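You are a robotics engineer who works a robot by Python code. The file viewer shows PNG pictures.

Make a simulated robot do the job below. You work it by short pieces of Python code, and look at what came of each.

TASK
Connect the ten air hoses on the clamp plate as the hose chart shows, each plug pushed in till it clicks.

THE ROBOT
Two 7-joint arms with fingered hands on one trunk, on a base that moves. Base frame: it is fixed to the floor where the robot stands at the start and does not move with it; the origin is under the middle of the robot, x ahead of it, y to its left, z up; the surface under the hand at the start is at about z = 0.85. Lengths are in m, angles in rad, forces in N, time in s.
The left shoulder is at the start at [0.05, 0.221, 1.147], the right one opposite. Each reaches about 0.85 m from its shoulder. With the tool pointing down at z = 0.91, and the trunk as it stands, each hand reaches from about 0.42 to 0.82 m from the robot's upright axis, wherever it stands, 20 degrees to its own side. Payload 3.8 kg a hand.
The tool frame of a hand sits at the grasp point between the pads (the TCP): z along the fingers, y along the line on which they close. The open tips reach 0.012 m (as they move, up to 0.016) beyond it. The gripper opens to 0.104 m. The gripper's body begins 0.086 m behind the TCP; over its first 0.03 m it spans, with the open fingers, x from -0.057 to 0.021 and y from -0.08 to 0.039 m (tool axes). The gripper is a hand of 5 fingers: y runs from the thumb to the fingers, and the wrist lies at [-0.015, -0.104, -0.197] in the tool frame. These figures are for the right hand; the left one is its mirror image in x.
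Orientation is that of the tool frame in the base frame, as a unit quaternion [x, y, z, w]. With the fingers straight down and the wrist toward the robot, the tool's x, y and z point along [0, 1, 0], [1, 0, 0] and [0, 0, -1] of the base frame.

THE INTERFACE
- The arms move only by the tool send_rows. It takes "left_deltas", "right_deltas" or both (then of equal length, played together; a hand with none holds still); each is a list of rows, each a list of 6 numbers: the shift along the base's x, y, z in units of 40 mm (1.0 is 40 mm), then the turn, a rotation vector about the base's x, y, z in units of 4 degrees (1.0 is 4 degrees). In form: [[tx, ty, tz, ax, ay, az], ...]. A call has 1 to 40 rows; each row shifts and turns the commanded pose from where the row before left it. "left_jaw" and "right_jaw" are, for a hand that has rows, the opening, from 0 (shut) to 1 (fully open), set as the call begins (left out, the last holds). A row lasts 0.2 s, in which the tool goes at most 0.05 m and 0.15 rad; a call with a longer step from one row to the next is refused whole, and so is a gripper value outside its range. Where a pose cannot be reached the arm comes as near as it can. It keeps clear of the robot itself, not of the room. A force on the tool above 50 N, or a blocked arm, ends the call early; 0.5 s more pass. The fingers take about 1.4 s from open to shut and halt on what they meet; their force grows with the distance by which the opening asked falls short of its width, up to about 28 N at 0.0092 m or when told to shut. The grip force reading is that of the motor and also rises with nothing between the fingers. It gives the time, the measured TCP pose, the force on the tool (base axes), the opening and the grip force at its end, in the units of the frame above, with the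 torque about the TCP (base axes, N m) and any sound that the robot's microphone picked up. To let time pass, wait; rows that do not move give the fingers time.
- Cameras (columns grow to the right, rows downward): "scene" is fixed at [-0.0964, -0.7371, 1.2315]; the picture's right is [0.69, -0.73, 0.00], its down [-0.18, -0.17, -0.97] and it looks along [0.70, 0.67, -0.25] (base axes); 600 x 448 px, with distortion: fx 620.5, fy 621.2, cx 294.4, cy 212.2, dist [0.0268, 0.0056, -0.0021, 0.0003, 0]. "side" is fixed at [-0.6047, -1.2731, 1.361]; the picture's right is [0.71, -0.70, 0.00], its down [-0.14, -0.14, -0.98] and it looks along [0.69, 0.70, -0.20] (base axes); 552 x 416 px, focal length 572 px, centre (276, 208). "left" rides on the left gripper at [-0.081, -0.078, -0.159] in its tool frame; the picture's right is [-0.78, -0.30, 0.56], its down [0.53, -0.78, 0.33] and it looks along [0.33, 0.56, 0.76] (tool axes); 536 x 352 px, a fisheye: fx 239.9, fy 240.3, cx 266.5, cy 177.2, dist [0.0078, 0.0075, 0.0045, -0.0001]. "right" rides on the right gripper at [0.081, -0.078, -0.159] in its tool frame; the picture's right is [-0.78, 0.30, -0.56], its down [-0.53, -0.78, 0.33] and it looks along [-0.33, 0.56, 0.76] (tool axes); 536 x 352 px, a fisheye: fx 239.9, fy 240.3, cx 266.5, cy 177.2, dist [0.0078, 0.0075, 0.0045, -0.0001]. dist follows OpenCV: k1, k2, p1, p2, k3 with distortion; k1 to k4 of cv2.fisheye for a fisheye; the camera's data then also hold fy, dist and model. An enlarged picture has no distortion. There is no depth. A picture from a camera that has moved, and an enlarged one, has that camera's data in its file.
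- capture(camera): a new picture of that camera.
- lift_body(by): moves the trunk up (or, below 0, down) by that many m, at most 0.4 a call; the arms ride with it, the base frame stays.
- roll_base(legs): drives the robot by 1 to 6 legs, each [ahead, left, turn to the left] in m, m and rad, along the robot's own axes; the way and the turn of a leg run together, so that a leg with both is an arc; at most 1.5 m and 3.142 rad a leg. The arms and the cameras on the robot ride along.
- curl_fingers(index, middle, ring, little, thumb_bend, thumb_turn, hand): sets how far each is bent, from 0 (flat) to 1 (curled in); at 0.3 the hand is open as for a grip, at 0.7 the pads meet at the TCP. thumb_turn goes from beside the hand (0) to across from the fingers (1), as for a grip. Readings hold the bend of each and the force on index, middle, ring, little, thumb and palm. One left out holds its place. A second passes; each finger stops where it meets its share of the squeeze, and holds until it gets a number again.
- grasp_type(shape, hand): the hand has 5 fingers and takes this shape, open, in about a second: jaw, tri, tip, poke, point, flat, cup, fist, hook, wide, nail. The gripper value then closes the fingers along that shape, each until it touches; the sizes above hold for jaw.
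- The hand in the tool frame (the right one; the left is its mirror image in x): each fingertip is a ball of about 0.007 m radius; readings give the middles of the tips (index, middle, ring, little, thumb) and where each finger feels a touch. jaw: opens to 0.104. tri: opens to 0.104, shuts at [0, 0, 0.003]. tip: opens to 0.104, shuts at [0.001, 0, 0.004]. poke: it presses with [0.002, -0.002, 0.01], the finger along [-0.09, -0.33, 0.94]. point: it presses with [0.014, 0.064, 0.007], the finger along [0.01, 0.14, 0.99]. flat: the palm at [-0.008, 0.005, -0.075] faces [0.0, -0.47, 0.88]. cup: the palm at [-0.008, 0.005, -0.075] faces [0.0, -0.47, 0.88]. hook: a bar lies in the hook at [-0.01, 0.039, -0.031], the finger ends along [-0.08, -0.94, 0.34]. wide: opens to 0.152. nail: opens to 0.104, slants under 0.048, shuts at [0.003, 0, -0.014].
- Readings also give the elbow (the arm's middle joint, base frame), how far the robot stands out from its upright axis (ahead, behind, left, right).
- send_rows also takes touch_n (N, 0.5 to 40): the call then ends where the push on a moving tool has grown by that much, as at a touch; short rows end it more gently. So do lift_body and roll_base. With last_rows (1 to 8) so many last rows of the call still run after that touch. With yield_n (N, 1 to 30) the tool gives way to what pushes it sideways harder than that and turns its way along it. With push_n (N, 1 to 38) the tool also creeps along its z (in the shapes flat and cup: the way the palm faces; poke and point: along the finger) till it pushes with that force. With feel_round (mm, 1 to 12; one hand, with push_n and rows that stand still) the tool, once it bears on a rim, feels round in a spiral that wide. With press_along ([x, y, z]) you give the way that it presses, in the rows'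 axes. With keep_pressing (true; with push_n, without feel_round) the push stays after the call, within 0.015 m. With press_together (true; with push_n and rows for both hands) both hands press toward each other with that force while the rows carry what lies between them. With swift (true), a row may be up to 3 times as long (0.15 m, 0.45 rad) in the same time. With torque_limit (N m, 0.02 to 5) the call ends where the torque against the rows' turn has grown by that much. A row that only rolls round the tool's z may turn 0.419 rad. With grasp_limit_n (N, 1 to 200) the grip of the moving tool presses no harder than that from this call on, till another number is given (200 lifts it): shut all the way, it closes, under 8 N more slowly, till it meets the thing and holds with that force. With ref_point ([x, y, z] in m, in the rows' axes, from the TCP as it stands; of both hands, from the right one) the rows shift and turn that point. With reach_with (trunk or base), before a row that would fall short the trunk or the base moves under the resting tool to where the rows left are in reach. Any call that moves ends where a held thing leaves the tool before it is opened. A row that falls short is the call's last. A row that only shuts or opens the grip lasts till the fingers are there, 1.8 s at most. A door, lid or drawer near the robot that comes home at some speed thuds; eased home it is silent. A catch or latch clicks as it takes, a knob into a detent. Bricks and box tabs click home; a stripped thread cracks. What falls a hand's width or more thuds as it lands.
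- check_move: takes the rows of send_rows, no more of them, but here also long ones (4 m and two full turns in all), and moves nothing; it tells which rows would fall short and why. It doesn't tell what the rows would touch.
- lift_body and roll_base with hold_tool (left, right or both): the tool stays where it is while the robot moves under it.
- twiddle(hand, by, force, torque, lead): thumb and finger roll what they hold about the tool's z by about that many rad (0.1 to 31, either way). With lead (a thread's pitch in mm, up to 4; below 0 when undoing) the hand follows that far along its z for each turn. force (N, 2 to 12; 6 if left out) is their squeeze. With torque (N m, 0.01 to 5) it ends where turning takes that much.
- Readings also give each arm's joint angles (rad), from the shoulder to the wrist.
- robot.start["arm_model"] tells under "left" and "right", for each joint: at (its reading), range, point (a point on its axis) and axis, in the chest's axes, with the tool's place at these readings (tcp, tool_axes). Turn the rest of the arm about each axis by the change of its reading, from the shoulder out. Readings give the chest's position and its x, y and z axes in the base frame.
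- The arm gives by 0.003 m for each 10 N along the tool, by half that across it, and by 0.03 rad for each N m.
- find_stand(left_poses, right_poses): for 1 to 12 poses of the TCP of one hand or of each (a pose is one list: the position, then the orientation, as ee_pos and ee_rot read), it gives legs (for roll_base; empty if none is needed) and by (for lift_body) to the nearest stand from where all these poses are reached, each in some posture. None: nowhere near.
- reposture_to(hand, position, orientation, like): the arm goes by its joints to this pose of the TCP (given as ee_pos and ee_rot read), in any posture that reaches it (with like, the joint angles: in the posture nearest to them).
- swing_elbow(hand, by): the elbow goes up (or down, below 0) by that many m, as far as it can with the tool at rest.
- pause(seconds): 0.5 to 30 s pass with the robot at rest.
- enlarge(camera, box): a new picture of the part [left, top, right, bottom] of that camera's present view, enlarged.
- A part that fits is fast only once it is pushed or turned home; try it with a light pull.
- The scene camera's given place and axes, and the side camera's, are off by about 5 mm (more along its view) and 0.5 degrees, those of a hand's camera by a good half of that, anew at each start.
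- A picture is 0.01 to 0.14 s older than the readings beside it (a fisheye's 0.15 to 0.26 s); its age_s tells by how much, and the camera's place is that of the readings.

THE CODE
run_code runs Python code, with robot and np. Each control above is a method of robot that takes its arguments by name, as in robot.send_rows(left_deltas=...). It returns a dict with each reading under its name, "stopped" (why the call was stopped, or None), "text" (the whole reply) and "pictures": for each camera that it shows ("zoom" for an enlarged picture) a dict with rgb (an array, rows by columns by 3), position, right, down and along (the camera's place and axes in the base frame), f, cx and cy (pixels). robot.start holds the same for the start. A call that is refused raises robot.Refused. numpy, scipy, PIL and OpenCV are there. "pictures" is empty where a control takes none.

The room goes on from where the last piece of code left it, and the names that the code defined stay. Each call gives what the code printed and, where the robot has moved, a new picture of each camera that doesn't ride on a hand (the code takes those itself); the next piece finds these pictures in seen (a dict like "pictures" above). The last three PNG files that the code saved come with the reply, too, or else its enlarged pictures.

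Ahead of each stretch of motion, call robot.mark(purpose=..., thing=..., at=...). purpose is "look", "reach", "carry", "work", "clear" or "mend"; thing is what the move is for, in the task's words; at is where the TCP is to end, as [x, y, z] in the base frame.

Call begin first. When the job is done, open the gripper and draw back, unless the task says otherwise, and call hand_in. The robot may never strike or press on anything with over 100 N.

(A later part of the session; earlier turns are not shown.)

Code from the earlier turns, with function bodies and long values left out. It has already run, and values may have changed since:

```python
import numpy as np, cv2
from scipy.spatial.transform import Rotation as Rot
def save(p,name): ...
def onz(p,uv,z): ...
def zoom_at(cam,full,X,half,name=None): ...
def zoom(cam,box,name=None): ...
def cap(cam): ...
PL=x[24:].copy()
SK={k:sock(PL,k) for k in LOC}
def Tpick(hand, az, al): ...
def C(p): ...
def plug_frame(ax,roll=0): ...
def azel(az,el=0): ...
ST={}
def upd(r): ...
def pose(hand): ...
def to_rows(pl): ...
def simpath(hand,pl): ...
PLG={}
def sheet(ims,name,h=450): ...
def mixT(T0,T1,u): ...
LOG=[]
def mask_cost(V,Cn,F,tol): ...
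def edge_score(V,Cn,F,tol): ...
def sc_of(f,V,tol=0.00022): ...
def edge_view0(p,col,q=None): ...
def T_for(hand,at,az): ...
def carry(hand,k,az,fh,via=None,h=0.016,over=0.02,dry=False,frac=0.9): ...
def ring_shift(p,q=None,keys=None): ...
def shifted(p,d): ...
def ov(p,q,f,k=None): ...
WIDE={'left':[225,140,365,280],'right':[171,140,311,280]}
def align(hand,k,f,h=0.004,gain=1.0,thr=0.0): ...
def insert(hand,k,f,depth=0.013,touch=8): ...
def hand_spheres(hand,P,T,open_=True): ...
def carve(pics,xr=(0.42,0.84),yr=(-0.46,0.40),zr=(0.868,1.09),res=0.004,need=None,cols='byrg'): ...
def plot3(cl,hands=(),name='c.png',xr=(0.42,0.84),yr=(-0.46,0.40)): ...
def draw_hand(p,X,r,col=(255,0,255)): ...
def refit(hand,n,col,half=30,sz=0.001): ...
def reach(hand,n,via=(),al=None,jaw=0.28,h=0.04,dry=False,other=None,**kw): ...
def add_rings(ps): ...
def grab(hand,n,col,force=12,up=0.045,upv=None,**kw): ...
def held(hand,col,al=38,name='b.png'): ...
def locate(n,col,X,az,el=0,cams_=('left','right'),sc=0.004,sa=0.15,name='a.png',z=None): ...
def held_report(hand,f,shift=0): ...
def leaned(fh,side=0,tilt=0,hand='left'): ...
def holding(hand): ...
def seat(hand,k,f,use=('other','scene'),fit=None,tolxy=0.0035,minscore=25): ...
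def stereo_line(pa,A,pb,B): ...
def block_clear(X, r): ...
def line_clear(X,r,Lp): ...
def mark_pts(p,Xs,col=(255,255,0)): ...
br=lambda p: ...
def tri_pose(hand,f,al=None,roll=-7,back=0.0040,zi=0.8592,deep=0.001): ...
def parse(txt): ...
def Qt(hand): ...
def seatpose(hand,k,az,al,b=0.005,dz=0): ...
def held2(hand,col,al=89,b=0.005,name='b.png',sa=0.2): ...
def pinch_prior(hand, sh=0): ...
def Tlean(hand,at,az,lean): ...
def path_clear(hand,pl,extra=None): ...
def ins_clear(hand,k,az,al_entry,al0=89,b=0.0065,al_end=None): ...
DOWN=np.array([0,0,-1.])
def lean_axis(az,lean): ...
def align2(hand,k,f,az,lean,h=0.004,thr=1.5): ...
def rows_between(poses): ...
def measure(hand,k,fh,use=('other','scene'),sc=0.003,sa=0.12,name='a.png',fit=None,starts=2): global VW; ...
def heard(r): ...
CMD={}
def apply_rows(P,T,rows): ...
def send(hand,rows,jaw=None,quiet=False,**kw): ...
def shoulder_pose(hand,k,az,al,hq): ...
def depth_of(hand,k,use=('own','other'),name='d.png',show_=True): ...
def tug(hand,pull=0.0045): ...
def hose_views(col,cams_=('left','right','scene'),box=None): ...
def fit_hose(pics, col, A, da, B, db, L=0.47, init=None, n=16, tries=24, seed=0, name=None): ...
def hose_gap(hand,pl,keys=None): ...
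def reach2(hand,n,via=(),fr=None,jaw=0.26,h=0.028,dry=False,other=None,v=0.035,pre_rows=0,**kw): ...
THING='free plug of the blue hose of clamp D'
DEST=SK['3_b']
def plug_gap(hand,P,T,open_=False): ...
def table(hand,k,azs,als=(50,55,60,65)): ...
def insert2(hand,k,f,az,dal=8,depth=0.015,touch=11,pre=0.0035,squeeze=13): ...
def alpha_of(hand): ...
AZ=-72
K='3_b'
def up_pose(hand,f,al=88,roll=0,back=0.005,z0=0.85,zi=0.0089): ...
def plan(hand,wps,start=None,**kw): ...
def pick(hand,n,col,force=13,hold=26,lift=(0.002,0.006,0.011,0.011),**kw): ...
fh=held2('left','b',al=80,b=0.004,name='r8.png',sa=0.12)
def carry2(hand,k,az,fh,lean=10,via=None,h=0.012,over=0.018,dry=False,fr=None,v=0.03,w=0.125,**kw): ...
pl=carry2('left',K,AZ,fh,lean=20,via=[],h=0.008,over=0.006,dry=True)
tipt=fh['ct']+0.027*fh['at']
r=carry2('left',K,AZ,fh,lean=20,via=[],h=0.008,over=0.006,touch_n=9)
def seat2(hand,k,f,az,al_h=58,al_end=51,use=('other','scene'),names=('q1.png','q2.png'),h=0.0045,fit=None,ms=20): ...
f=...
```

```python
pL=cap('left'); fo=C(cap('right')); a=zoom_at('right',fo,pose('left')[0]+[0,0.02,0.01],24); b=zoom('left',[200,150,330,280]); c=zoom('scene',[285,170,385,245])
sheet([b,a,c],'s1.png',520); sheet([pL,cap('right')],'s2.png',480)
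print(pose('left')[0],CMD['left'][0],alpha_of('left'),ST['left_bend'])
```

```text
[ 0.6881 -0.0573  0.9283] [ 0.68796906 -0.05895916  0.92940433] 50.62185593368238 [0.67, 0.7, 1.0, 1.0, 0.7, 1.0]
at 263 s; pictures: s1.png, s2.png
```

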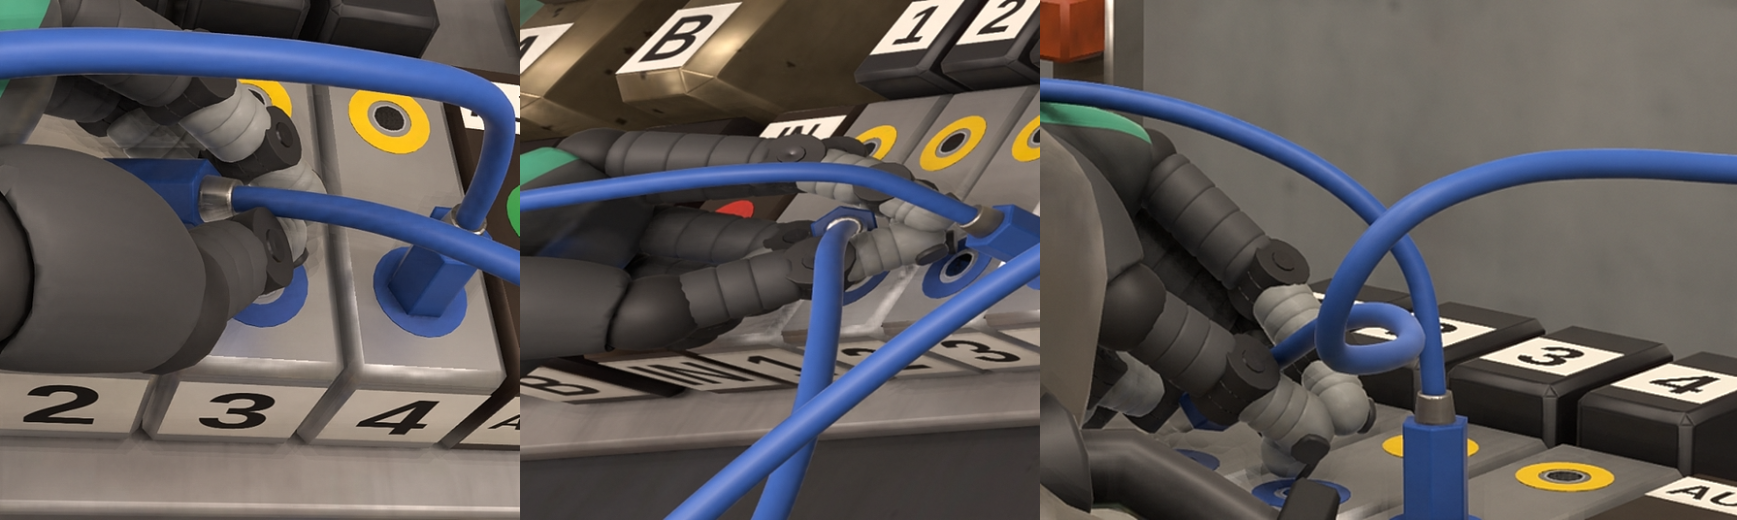

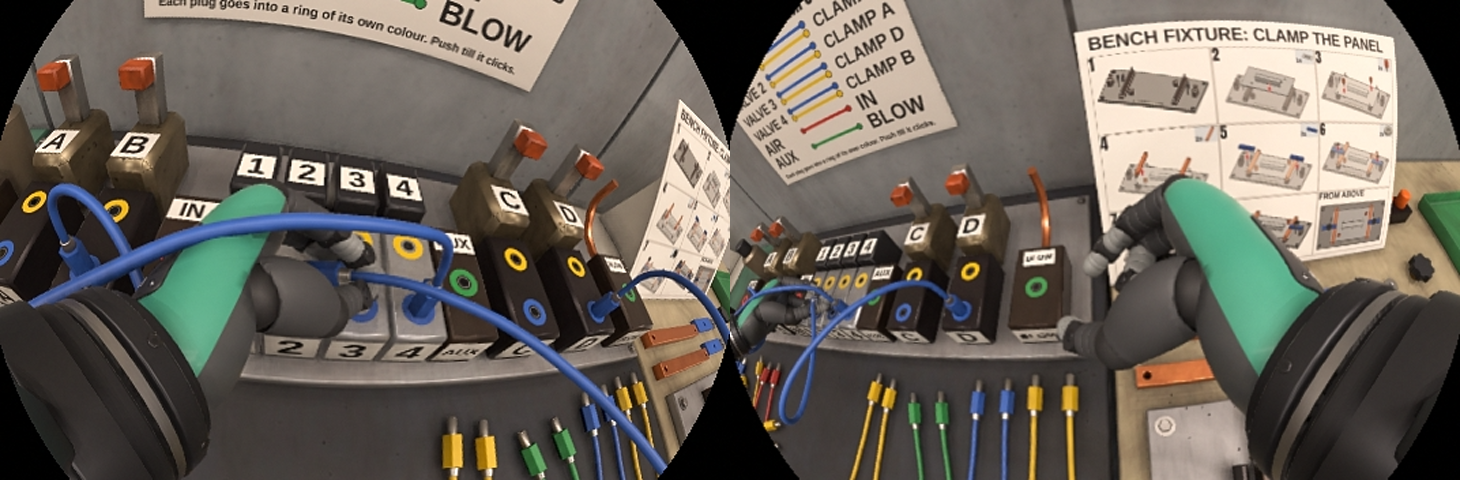

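```python
P,T=pose('left')
wps=[(np.array([0.683,-0.058,0.946]),T,0.012),(np.array([0.625,-0.07,0.938]),T),(np.array([0.575,-0.088,0.90]),T),(np.array([0.562,-0.095,0.882]),T,0.015)]
pl=plan('left',wps,v=0.025); print(path_clear('left',pl),[int(1000*plug_gap('left',p_,t_)) for p_,t_ in pl[0]])
robot.mark(purpose='mend',thing=THING,at=[0.562,-0.095,0.882])
r=send('left',to_rows(pl))
fo=C(cap('right')); a=zoom_at('right',fo,pose('left')[0]+[0,0.0,0.0],40); b=zoom('left',[200,130,350,280]); sheet([b,a],'s3.png',600)
```

```text
[2, 9, 13, 19, 32, 45, 49, 36, 25, 17, 14] [25, 25, 24, 27, 37, 47, 60, 72, 81, 86, 87]
t=265.4 ee_pos=[0.5606, -0.0949, 0.882] wrist_force=[-0.4, -0.4, 0.4] finger forces=[0.0, 0.9, 0.6, 0.0, 0.0, 0.1] tips [[-8.3, 9.8, 4.2], [9.6, 7.3, 1.1], [-2.7, 2.9, 0.0]]
at 265 s; pictures: scene, side, s3.png
```

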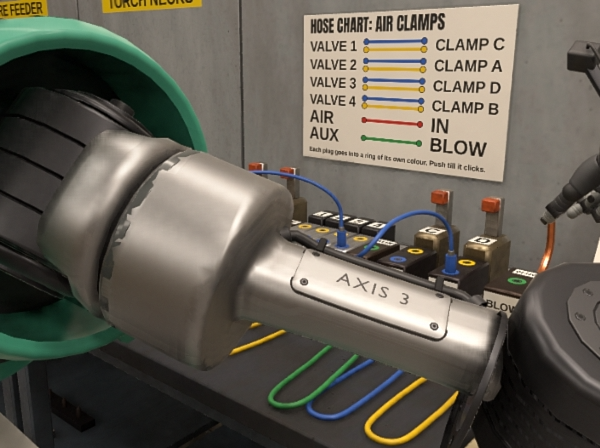

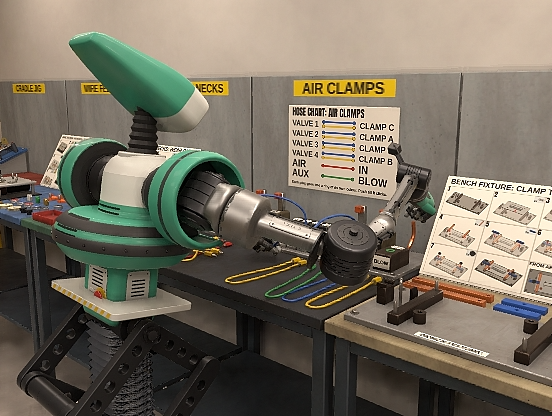

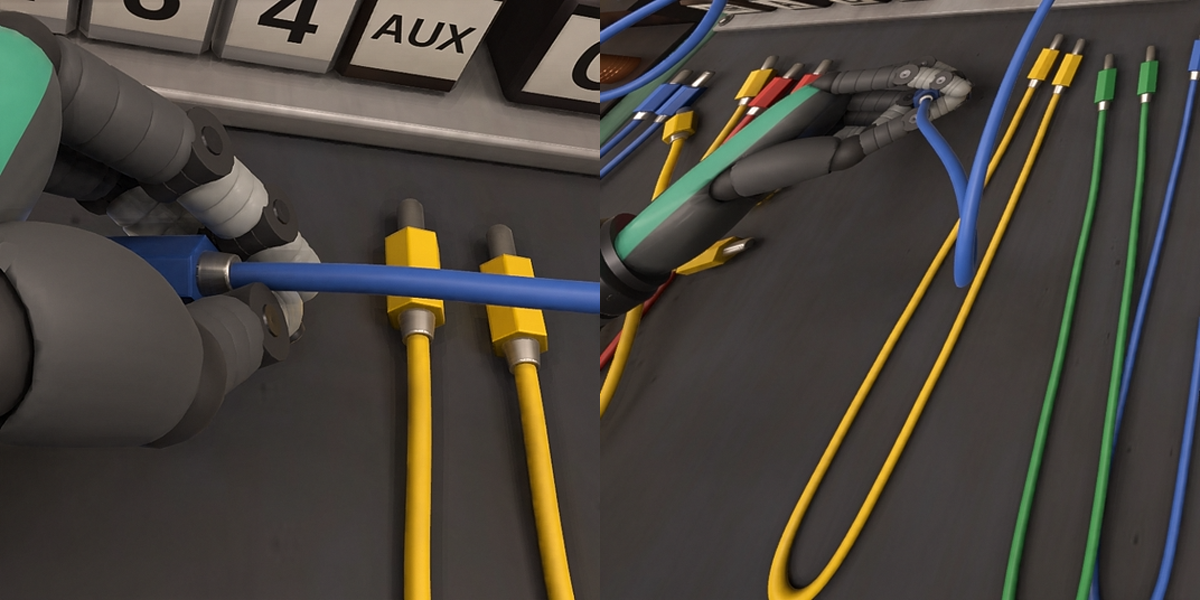

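```python
P,T=pose('left'); Tg=Tpick('left',92,85)
wps=[(P+[0,0.012,0.016],mixT(T,Tg,0.35)),(np.array([0.562,-0.075,0.92]),Tg)]
robot.mark(purpose='mend',thing=THING,at=[0.562,-0.075,0.92])
r=send('left',[[0]*6]*2+to_rows(plan('left',wps,v=0.02,w=0.11)),jaw=0.3)
fo=C(cap('right')); a=zoom_at('right',fo,[0.57,-0.1,0.87],40); b=cap('left'); sheet([b,a],'s4.png',560)
```

```text
t=269.5 ee_pos=[0.5636, -0.0754, 0.9201] wrist_force=[-0.1, -0.1, -0.6] finger forces=[0.0, 0.0, 0.0, 0.0, 0.0, 0.0] tips [[-9.3, 21.9, 3.6], [8.6, 22.7, 3.5], [-0.3, -24.4, 2.4]]
at 270 s; pictures: scene, side, s4.png
```

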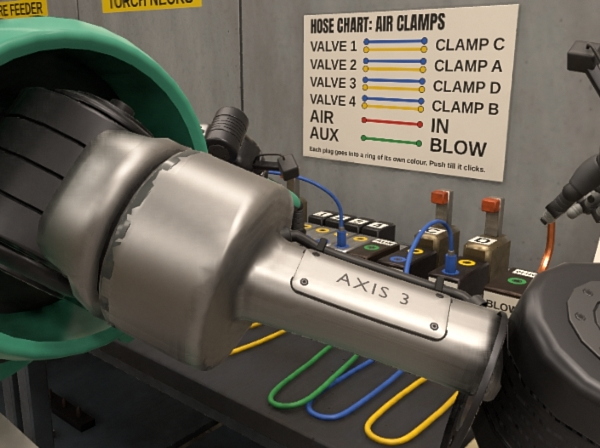

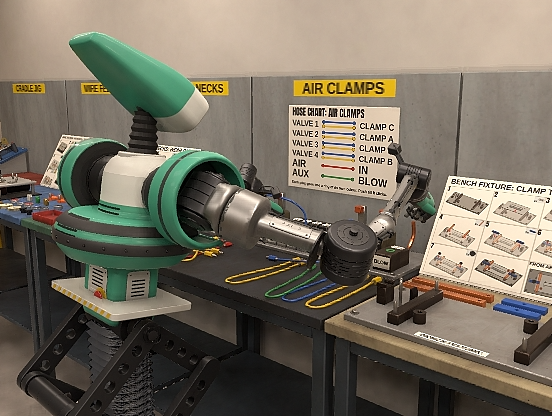

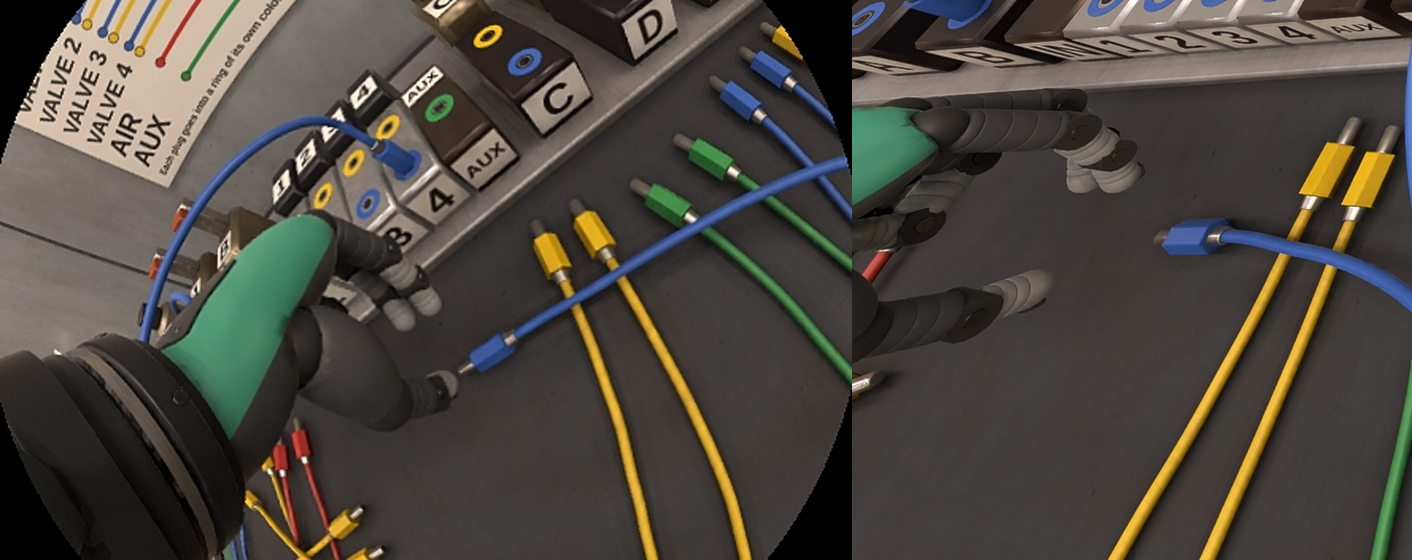

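```python
X=onz(C(b),np.array([492,354])*352/560,0.858); print(X)
f=locate('P3','b',X,92,el=-5,cams_=('left',),sc=0.003,sa=0.12,name='s5.png',z=0.001)
f_=locate('tmp','b',f['c'],92,el=-5,cams_=('right',),sc=0.002,sa=0.12,name='s6.png',z=0.001)
```

```text
[ 0.56334813 -0.08127605  0.858     ]
P3 [ 0.5651 -0.0822  0.8582] az 92.3 el -2.9 roll 60 cost -62.2 
[(62.2, [0.0, 0.0, 0.0]), (62.0, [-0.0, -0.0, 0.0]), (62.0, [-0.0, -0.0, 0.1]), (18.4, [-0.1, 0.0, -0.3])]
tmp [ 0.5657 -0.0834  0.8573] az 91.9 el -3.4 roll 1 cost -50.7 
[(50.7, [0.0, 0.0, 0.0]), (49.9, [0.0, -0.1, 0.2]), (49.4, [0.0, 0.1, 0.0]), (48.6, [-0.1, -0.0, 0.0])]
at 270 s; pictures: s5.png, s6.png
```

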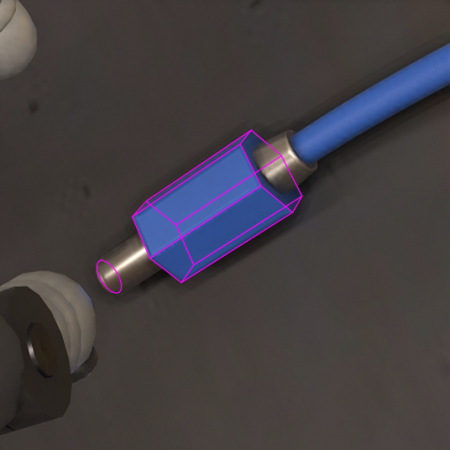

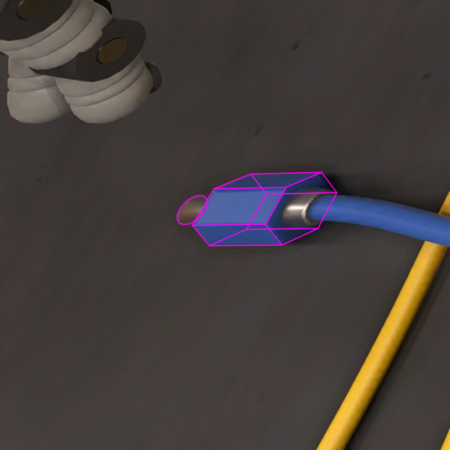

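```python
def curl(hand,**kw):
    r=upd(robot.curl_fingers(hand=hand,**kw)); LOG.append(r['text'])
    print('t=%s'%r['t'],r[hand+'_bend'],np.round(np.array(r[hand+'_fingertips'])[[0,1,2,4]]*1000,1).tolist(),r[hand+'_finger forces']); return r
robot.mark(purpose='reach',thing=THING,at=[0.565,-0.092,0.864])
r=curl('left',ring=0.4)
```

```text
t=270.8 [0.58, 0.58, 0.87, 0.96, 0.59, 1.0] [[-9.3, 21.9, 3.6], [8.6, 22.7, 3.5], [27.9, -4.8, -42.5], [-0.3, -24.4, 2.4]] [0.0, 0.0, 0.0, 0.0, 0.1, 0.0]
at 271 s; pictures: scene, side
```

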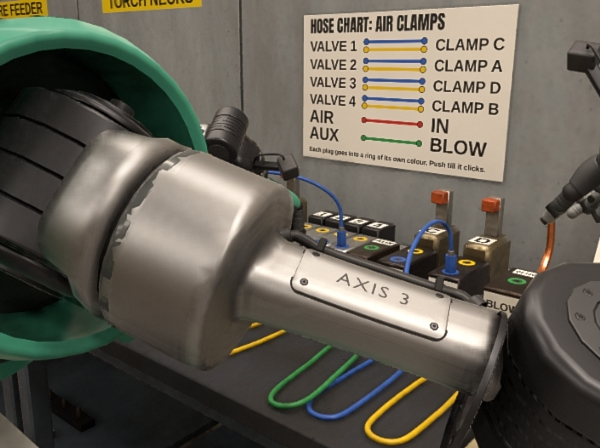

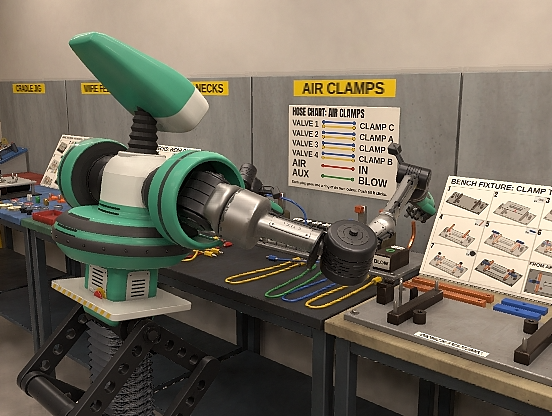

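```python
def saw_pose(hand,f,al=91,back=0.010,z0=0.85,zq=0.0102,dy=0.001,dyaw=2.0):
    s=1 if hand=='left' else -1; T=Tpick(hand,f['az']+s*dyaw,al); Q=np.r_[f['c'][:2],z0+zq]-back*azel(f['az'])-dy*T[:,1]*[1,1,0]
    return Q-T@Qt(hand),T
r=curl('left',ring=0.725)
Pg,Tg=saw_pose('left',PLG['P3'])
rows=to_rows(plan('left',[(Pg+[0,0,0.024],Tg)],v=0.012,w=0.05))
r=send('left',rows,grasp_limit_n=200); print(r['left_bend'],r['left_fingertips'][2])
```

```text
t=272.2 [0.58, 0.58, 0.84, 0.96, 0.59, 1.0] [[-9.3, 21.9, 3.6], [8.6, 22.7, 3.5], [24.7, -7.9, -33.6], [-0.3, -24.4, 2.4]] [0.0, 0.0, 0.0, 0.0, 0.1, 0.1]
t=273.9 ee_pos=[0.5647, -0.0927, 0.8895] wrist_force=[-0.6, -0.7, -0.6] finger forces=[0.0, 0.0, 0.1, 0.0, 0.1, 0.0] tips [[-9.3, 21.9, 3.6], [8.6, 22.7, 3.5], [-0.3, -24.4, 2.4]] 
[0.58, 0.58, 0.74, 0.96, 0.59, 1.0] [0.0267, -0.0014, -0.008]
at 274 s; pictures: scene, side
```

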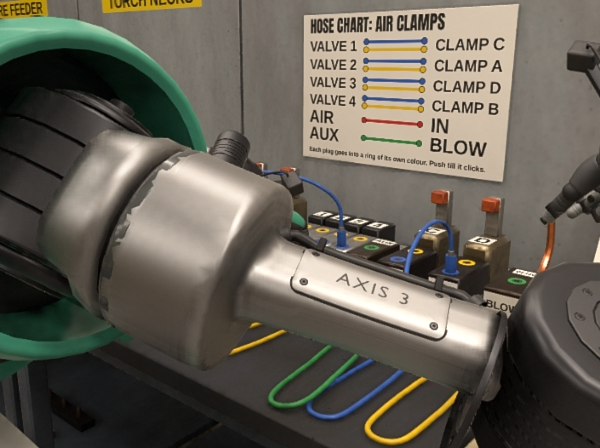

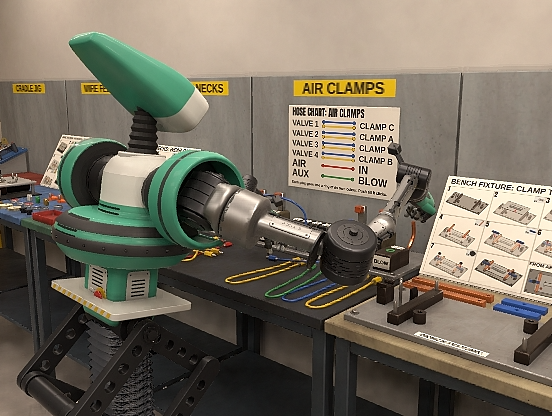

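```python
print(np.round(plug_frame(azel(0),0.0),2))
print('last held ut',np.round(fh['ut'],2),'at',np.round(fh['at'],2))
def grip_roll(f):
    a=f['at']; y=np.array([0,1.,0])-a[1]*a; y/=np.linalg.norm(y); w=np.cross(a,y)
    return (np.degrees(np.arctan2(f['ut']@w,f['ut']@y))+30)%60-30
print(grip_roll(fh))
f=locate('P3','b',PLG['P3']['c'],92,el=-3,cams_=('left',),sc=0.002,sa=0.08,name='s7.png',z=0.0006)
print(ST['left_bend'])
```

```text
[[1. 0. 0.]
 [0. 1. 0.]
 [0. 0. 1.]]
last held ut [-0.01 -1.    0.07] at [0.98 0.   0.21]
-3.9912240754236734
P3 [ 0.5659 -0.083   0.8581] az 92.7 el -2.7 roll 60 cost -47.9 
[(47.9, [0.0, 0.0, 0.0]), (47.3, [0.0, 0.0, 0.0]), (46.6, [-0.0, 0.0, 0.1]), (46.5, [0.0, 0.0, 0.0])]
[0.58, 0.58, 0.74, 0.96, 0.59, 1.0]
at 274 s; pictures: s7.png
```

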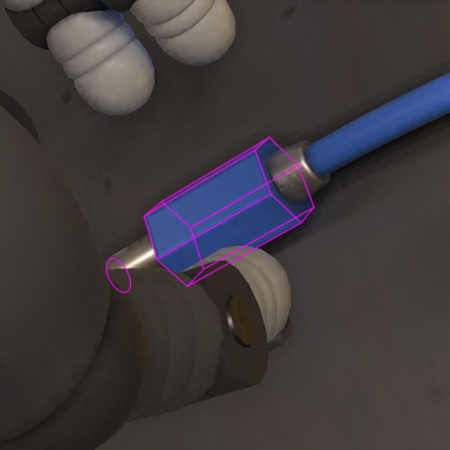

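```python
def saw_pose(hand,f,al=88,back=0.0035,z0=0.85,zt=0.0136,dy=0.002,dyaw=4.5):
    s=1 if hand=='left' else -1; T=Tpick(hand,f['az']+s*dyaw,al); P=np.r_[f['c'][:2],0]-back*azel(f['az'])-dy*T[:,1]*[1,1,0]-(T@Qt(hand))*[1,1,0]+[0,0,z0+zt]
    return P,T
r=curl('left',ring=0.71)
Pg,Tg=saw_pose('left',PLG['P3'])
r=send('left',to_rows(plan('left',[(Pg+[0,0,0.009],Tg),(Pg,Tg,0.005)],v=0.012,w=0.06)),grasp_limit_n=22); print(r.get('left_touch'),r['left_finger forces'],r['left_fingertips'][2]); _=cap('right')
f=locate('tmp','b',PLG['P3']['c']+[0,0,0.001],92,el=-7,cams_=('left',),sc=0.002,sa=0.1,name='s8.png',z=0.001)
P,T=pose('left'); print('in tool',np.round(T.T@(f['c']-P)*1000,1))
```

```text
t=274.9 [0.58, 0.58, 0.71, 0.96, 0.59, 1.0] [[-9.3, 21.9, 3.6], [8.6, 22.7, 3.5], [27.1, 5.8, -2.5], [-0.3, -24.4, 2.4]] [0.1, 0.0, 0.1, 0.1, 0.0, 0.1]
t=276.5 ee_pos=[0.5655, -0.0861, 0.8631] wrist_force=[-1.2, 0.6, 2.9] finger forces=[1.8, 0.0, 0.1, 0.0, 1.1, 0.1] tips [[-9.3, 21.9, 3.6], [8.6, 22.7, 3.5], [-0.3, -24.4, 2.4]] 
[[-0.0123, 0.0224, 0.0122], None, None, None, [-0.0028, -0.0265, 0.0121]] [1.8, 0.0, 0.1, 0.0, 1.1, 0.1] [0.0274, 0.0056, -0.0005]
tmp [ 0.5634 -0.0835  0.8576] az 94.7 el -6.8 roll 0 cost -60.4 
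[(60.4, [0.0, 0.0, 0.0]), (60.4, [0.0, 0.0, 0.0]), (60.3, [-0.0, -0.1, 0.0]), (0.1, [-0.1, -0.2, -0.0])]
in tool [ 2.7 -1.8  5.6]
at 277 s; pictures: scene, side, s8.png
```

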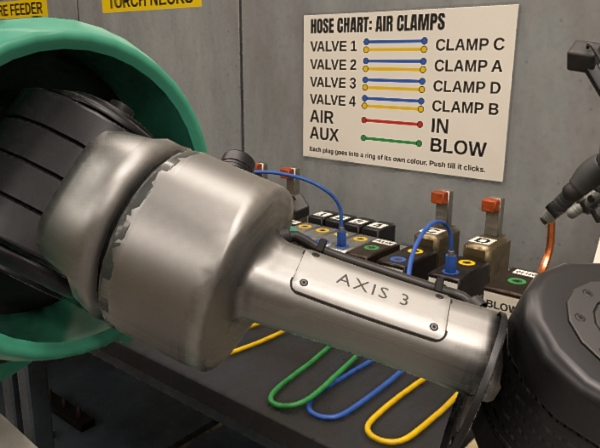

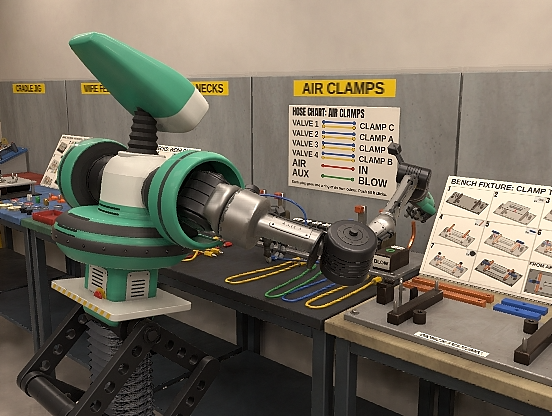

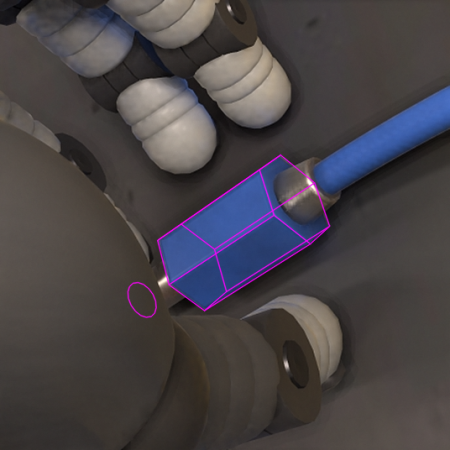

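```python
P,T=pose('left'); d=-0.002*T[:,1]*[1,1,0]-0.0015*azel(94)+[0,0,0.0012]
r=send('left',[[*(d/0.04),0,0,0]])
r=curl('left',index=0.72,middle=0.72,thumb_bend=0.72); print(r.get('left_touch'))
robot.mark(purpose='carry',thing=THING,at=list(map(float,DEST+[0,0,0.035])))
r=send('left',[[0,0,d_/0.04,0,0,0] for d_ in(0.002,0.005,0.009,0.011)],jaw=0.0,grasp_limit_n=24); print(r.get('left_touch'),r['left_grip_force'])
fh=held2('left','b',al=82,b=0.004,name='s9.png',sa=0.12); print('roll',grip_roll(fh))
```

```text
t=277.8 ee_pos=[0.5629, -0.0887, 0.8617] wrist_force=[0.1, 0.1, 0.6] finger forces=[0.6, 0.1, 0.0, 0.1, 0.0, 0.1] tips [[-8.1, 21.7, 3.5], [8.6, 22.7, 3.5], [-0.3, -24.4, 2.4]] ['stopped in row 1 (left hand): the held thing left the tool; the commanded pose is now the measured one']
t=279.0 [0.56, 0.61, 0.7, 0.96, 0.7, 1.0] [[-7.1, 20.6, 7.4], [11.2, 16.7, 6.0], [27.5, 7.0, 0.1], [-2.2, -6.1, 3.2]] [9.4, 6.4, 2.9, 0.0, 17.3, 0.0]
[[-0.0081, 0.0187, 0.007], [0.01, 0.013, 0.0071], [0.0226, 0.0046, 0.0069], None, [-0.0009, -0.0019, 0.0042]]
t=280.4 ee_pos=[0.5632, -0.0887, 0.8889] wrist_force=[-0.1, -0.2, -0.5] finger forces=[14.3, 11.6, 0.0, 0.0, 23.7, 0.1] tips [[-8.6, 15.9, 6.2], [5.9, 13.8, 3.7], [-1.1, -6.6, 3.6]] 
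[[-0.0087, 0.0122, 0.0039], [0.0055, 0.0112, 0.0081], None, None, [-0.0027, -0.0038, 0.005]] 24.1
held: centre [0.6 3.7 7.2] tilt 71.8 side -1.5 alts [(25.9, [0.0, 0.0, 0.0]), (25.9, [0.1, 0.1, -0.1]), (25.8, [0.1, 0.1, -0.1]), (25.7, [-0.0, -0.0, 0.1])]
roll -6.455213479592885
at 280 s; pictures: scene, side, s9.png
```

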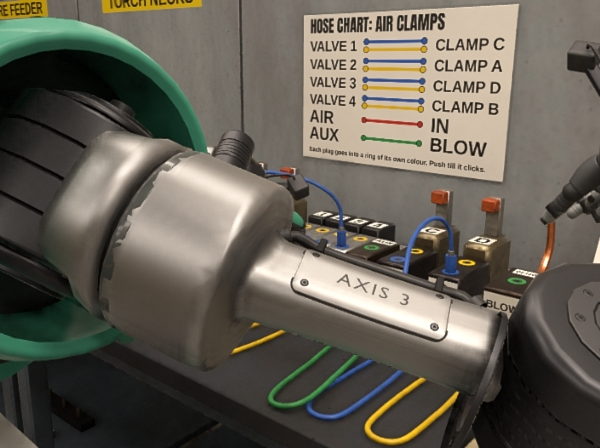

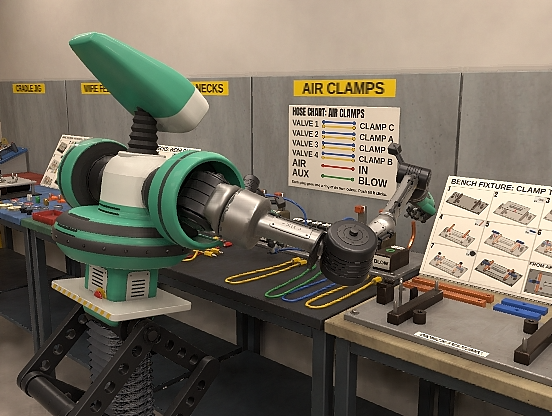

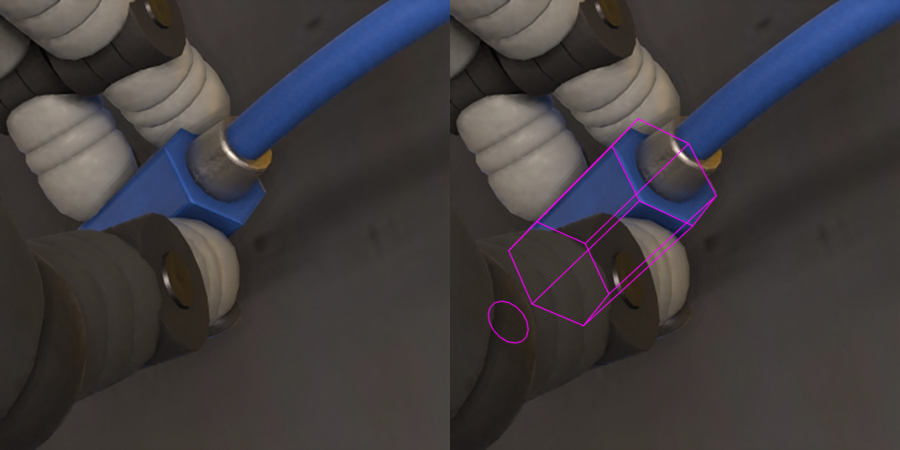

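```python
r=send('left',[[0,0,0.002/0.04,0,0,0]]*3); print(r.get('left_touch'),r['left_grip_force'])
fo=C(cap('right')); a=zoom_at('right',fo,pose('left')[0],12)
fh=held2('left','b',al=72,b=0.003,name='s10.png',sa=0.1); print('roll',grip_roll(fh)); save(a,'s11.png')
```

```text
t=281.4 ee_pos=[0.5642, -0.0893, 0.896] wrist_force=[0.3, 0.0, -1.0] finger forces=[14.9, 10.1, 0.0, 0.1, 23.4, 0.0] tips [[-8.8, 16.3, 6.1], [8.4, 13.0, 3.7], [-4.5, -8.4, 4.3]] 
[[-0.0083, 0.0131, 0.0041], [0.0051, 0.0108, 0.0092], None, None, [-0.0039, -0.0031, 0.0055]] 23.8
held: centre [0.2 3.6 9.9] tilt 70.2 side -5.2 alts [(23.0, [0.0, 0.0, 0.0]), (22.7, [0.1, 0.1, -0.3]), (22.3, [-0.3, 0.1, 0.2]), (-2.4, [-2.6, -0.4, 2.2])]
roll -9.234299298794951
at 281 s; pictures: scene, side, s10.png, s11.png
```

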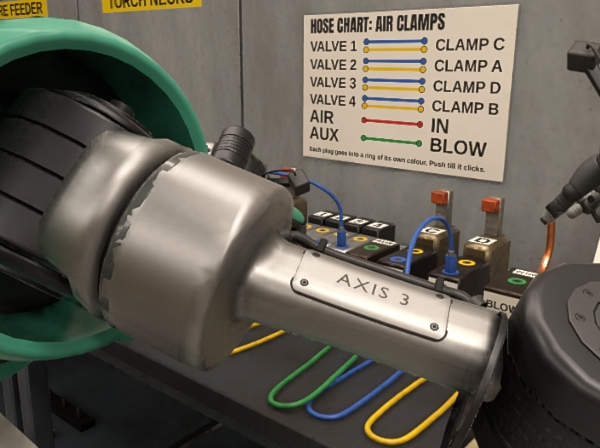

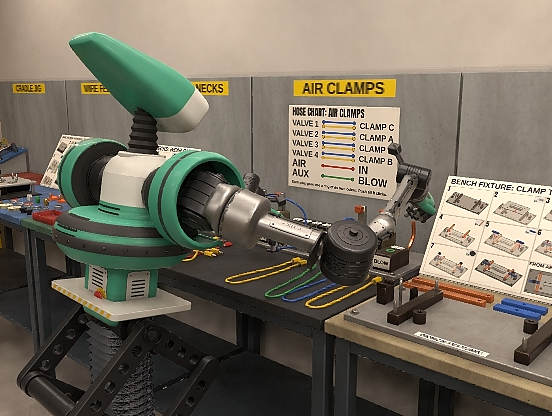

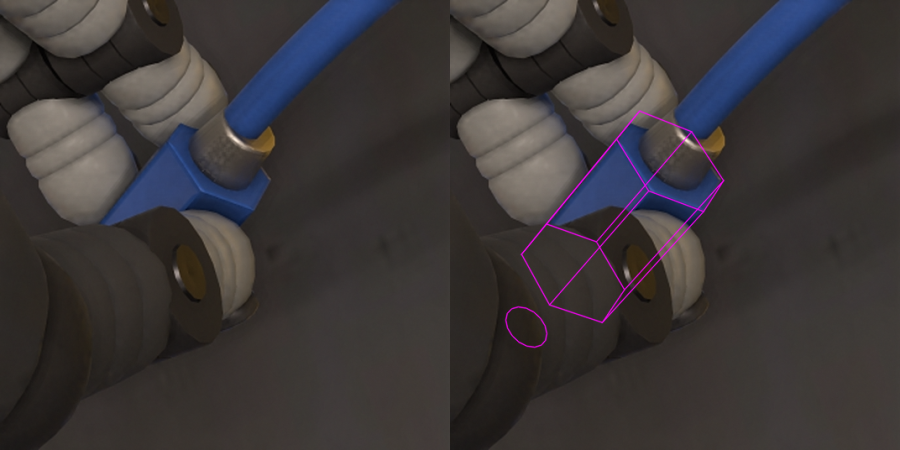

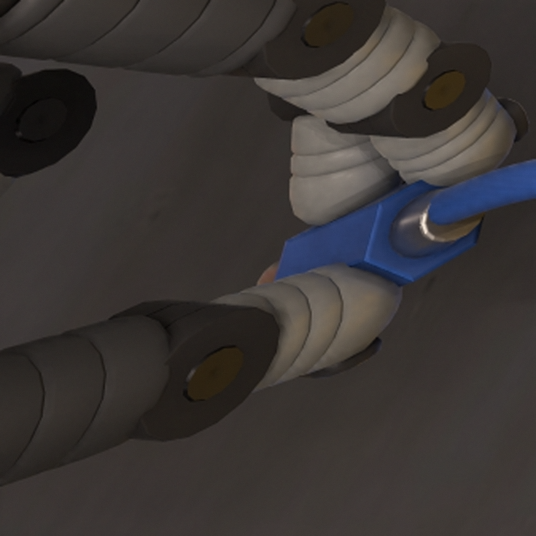

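```python
P,T=pose('left'); robot.mark(purpose='mend',thing=THING,at=[0.564,-0.089,0.875])
r=send('left',[[0,0,-d_/0.04,0,0,0] for d_ in(0.008,0.007,0.003)],grasp_limit_n=12); print(r.get('left_touch'))
fo=C(cap('right')); a=zoom_at('right',fo,pose('left')[0],20); b=zoom('left',WIDE['left']); sheet([b,a],'s12.png',560)
```

```text
t=282.5 ee_pos=[0.5643, -0.088, 0.8804] wrist_force=[0.1, 0.0, 0.2] finger forces=[10.5, 4.2, 0.1, 0.0, 13.8, 0.0] tips [[-10.6, 18.2, 6.5], [9.3, 13.6, 3.8], [-4.7, -7.4, 3.0]] 
[[-0.0112, 0.0141, 0.0054], [0.0072, 0.0096, 0.0094], None, None, [-0.0049, -0.0014, 0.0057]]
at 283 s; pictures: scene, side, s12.png
```

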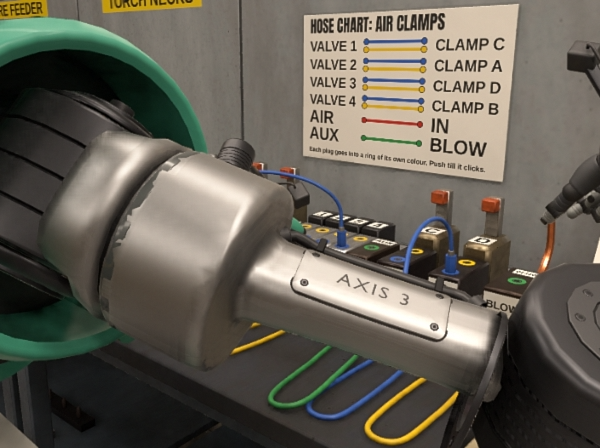

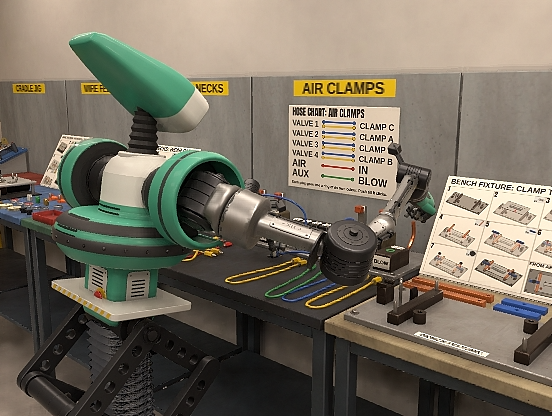

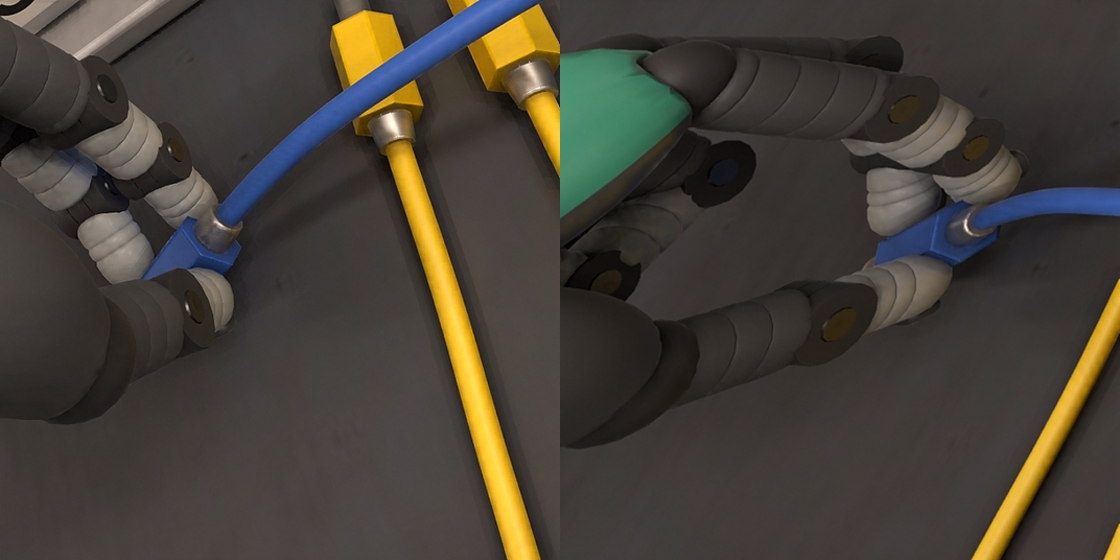

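```python
robot.mark(purpose='mend',thing=THING,at=[0.564,-0.088,0.868])
r=send('left',[[0,0,-d_/0.04,0,0,0] for d_ in(0.006,0.005,0.002)])
r=send('left',[[0]*6]*2+[[0,0,d_/0.04,0,0,0] for d_ in(0.006,0.01,0.005)],jaw=0.24,grasp_limit_n=200)
r=curl('left',ring=0.723)
r=send('left',[[0]*6]*9); print(r['left_bend'],r['left_fingertips'][2])
f=locate('P3','b',PLG['P3']['c'],94,el=-4,cams_=('left',),sc=0.005,sa=0.15,name='s13.png',z=0.0007)
```

```text
t=283.6 ee_pos=[0.5634, -0.0895, 0.8691] wrist_force=[-0.7, -0.6, 8.3] finger forces=[10.6, 8.6, 0.1, 0.1, 16.6, 0.0] tips [[-9.5, 17.9, 6.0], [9.3, 13.6, 3.8], [-4.7, -7.4, 3.0]] 
t=286.7 ee_pos=[0.5629, -0.0893, 0.8854] wrist_force=[0.7, 0.2, 0.7] finger forces=[0.1, 0.0, 0.0, 0.0, 0.0, 0.0] tips [[-8.4, 20.0, 3.3], [9.3, 19.5, 4.2], [0.2, -20.4, 3.0]] 
t=288.0 [0.6, 0.6, 0.84, 0.96, 0.6, 1.0] [[-8.4, 20.0, 3.3], [9.3, 19.5, 4.2], [25.1, -7.6, -34.2], [0.2, -20.4, 3.0]] [0.0, 0.1, 0.0, 0.1, 0.0, 0.0]
t=290.0 ee_pos=[0.5631, -0.0892, 0.8852] wrist_force=[0.2, 1.0, -0.4] finger forces=[0.0, 0.0, 0.1, 0.0, 0.0, 0.1] tips [[-8.4, 20.0, 3.3], [9.3, 19.5, 4.2], [0.2, -20.4, 3.0]] 
[0.6, 0.6, 0.72, 0.96, 0.6, 1.0] [0.0268, 0.0015, -0.0035]
P3 [ 0.5687 -0.0914  0.8582] az 91.2 el -4.1 roll 1 cost -54.4 
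[(54.4, [0.0, 0.0, 0.0]), (53.7, [0.0, 0.0, -0.1]), (53.5, [0.0, -0.0, -0.0]), (2.7, [0.0, -0.0, 0.3])]
at 290 s; pictures: scene, side, s13.png
```

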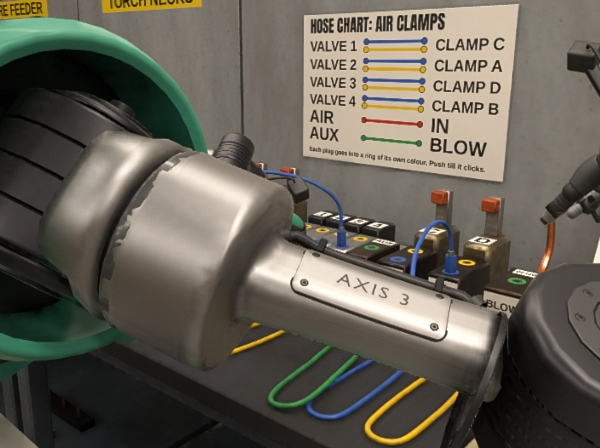

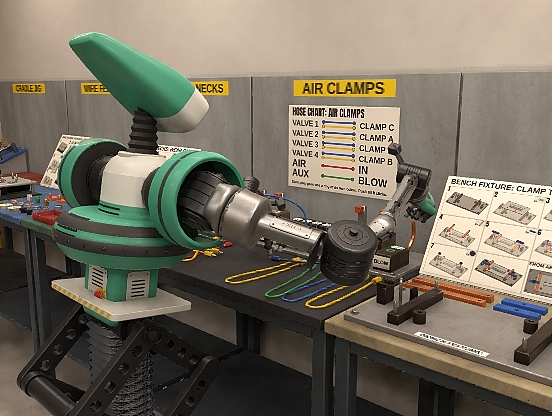

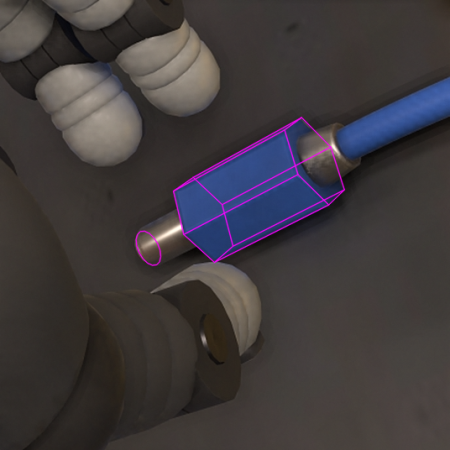

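```python
ZM=0.8508
def saw_pose(hand,f,al=93,back=0.003,z0=ZM,zt=0.0141,dy=0.0015,dyaw=2.5):
    s=1 if hand=='left' else -1; T=Tpick(hand,f['az']+s*dyaw,al); P=np.r_[f['c'][:2],0]-back*azel(f['az'])-dy*T[:,1]*[1,1,0]-(T@Qt(hand))*[1,1,0]+[0,0,z0+zt]
    return P,T
f=locate('P3','b',PLG['P3']['c']*[1,1,0]+[0,0,0.8591],91,el=-4,cams_=('left',),sc=0.002,sa=0.08,name='s14.png',z=0.0003)
Pg,Tg=saw_pose('left',f); robot.mark(purpose='mend',thing=THING,at=list(map(float,Pg)))
r=send('left',to_rows(plan('left',[(Pg+[0,0,0.009],Tg),(Pg,Tg,0.005)],v=0.012,w=0.06)),grasp_limit_n=13); print(r.get('left_touch')); _=cap('right')
f=locate('tmp','b',PLG['P3']['c']+[0,0,0.001],91,el=-9,cams_=('left',),sc=0.002,sa=0.1,name='s15.png',z=0.0008)
P,T=pose('left'); print('in tool',np.round(T.T@(f['c']-P)*1000,1))
```

```text
P3 [ 0.5684 -0.0918  0.8591] az 91.1 el -4.8 roll 2 cost -54.1 
[(54.1, [0.0, 0.0, 0.0]), (53.7, [-0.0, -0.0, -0.0]), (53.4, [-0.0, -0.0, -0.0]), (1.6, [0.1, 0.1, 0.2])]
t=291.6 ee_pos=[0.5677, -0.0947, 0.8654] wrist_force=[-0.2, 0.5, -0.4] finger forces=[0.0, 0.2, 0.0, 0.0, 0.1, 0.0] tips [[-8.4, 20.0, 3.3], [9.3, 19.5, 4.2], [0.2, -20.4, 3.0]] 
None
tmp [ 0.5692 -0.0913  0.8597] az 90.6 el -6.6 roll 1 cost -59.5 
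[(59.5, [0.0, 0.0, 0.0]), (59.3, [-0.1, -0.0, 0.2]), (59.0, [-0.0, -0.0, 0.1]), (24.2, [-0.1, -0.2, 0.4])]
in tool [3.6 1.7 5.5]
at 292 s; pictures: scene, side, s14.png, s15.png
```

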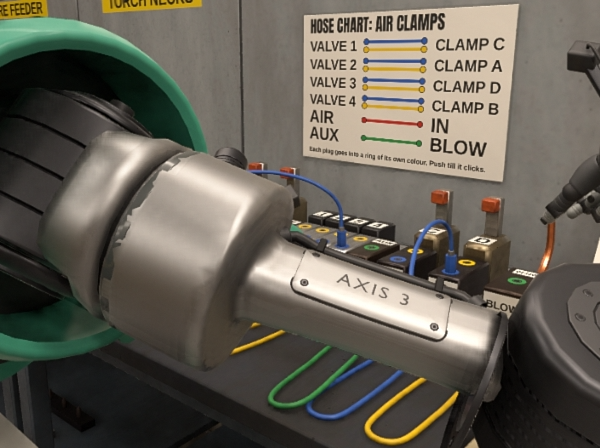

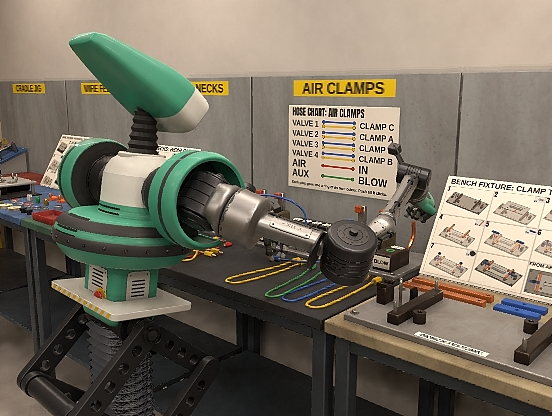

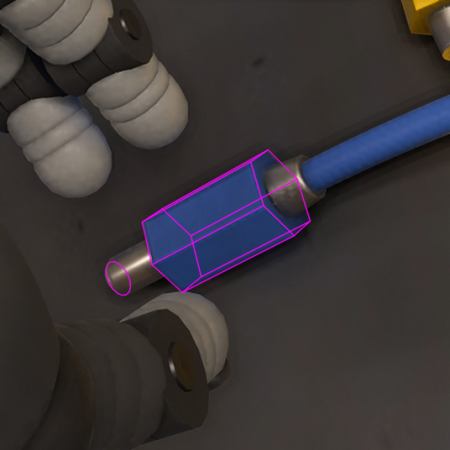

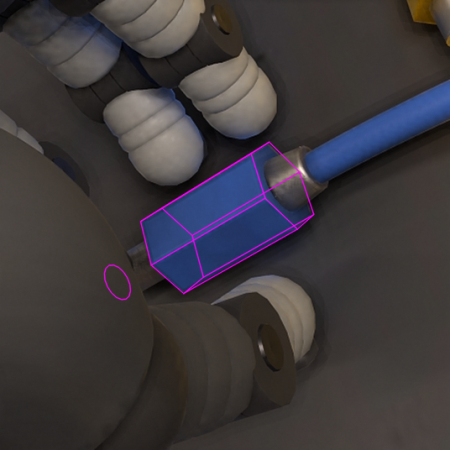

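```python
r=curl('left',ring=0.714); print(r.get('left_touch'))
f=locate('tmp','b',f['c']+[0,0,0.0007],91,el=-10,cams_=('left',),sc=0.002,sa=0.1,name='s16.png',z=0.0008)
P,T=pose('left'); print('in tool',np.round(T.T@(f['c']-P)*1000,1))
if f['el']<-8.5:
    r=curl('left',index=0.72,middle=0.72,thumb_bend=0.72); print(r.get('left_touch'))
    fh=held2('left','b',al=82,b=0.004,name='s17.png',sa=0.12); print('roll',grip_roll(fh))
```

```text
t=293.8 [0.6, 0.6, 0.71, 0.96, 0.6, 1.0] [[-8.4, 20.0, 3.3], [9.3, 19.5, 4.2], [27.6, 6.4, -1.9], [0.2, -20.4, 3.0]] [0.0, 0.2, 0.4, 0.0, 0.0, 0.0]
[None, None, [0.0235, 0.0053, 0.0048], None, None]
tmp [ 0.5722 -0.0918  0.8599] az 86.3 el -12.8 roll 0 cost -56.9 
[(56.9, [0.0, 0.0, 0.0]), (56.6, [-0.0, 0.0, 0.0]), (56.6, [-0.0, -0.1, 0.1]), (56.5, [-0.0, -0.0, 0.1])]
in tool [2.6 4.2 5.9]
t=296.0 [0.61, 0.62, 0.71, 0.96, 0.7, 1.0] [[-6.2, 15.4, 4.9], [11.3, 15.8, 5.7], [26.5, 5.3, -1.1], [-0.3, -10.0, 4.3]] [4.5, 5.0, 0.0, 0.1, 8.7, 0.0]
[[-0.0072, 0.0115, 0.0061], [0.0123, 0.0112, 0.008], None, None, [-0.0009, -0.006, 0.0066]]
held: centre [1.9 3.1 7. ] tilt 83.0 side 0.1 alts [(38.7, [0.0, 0.0, 0.0]), (38.7, [-0.0, -0.0, 0.0]), (38.7, [-0.0, -0.0, 0.1]), (38.5, [-0.0, -0.0, 0.1])]
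roll -0.9915594110191535
at 296 s; pictures: scene, side, s16.png, s17.png
```

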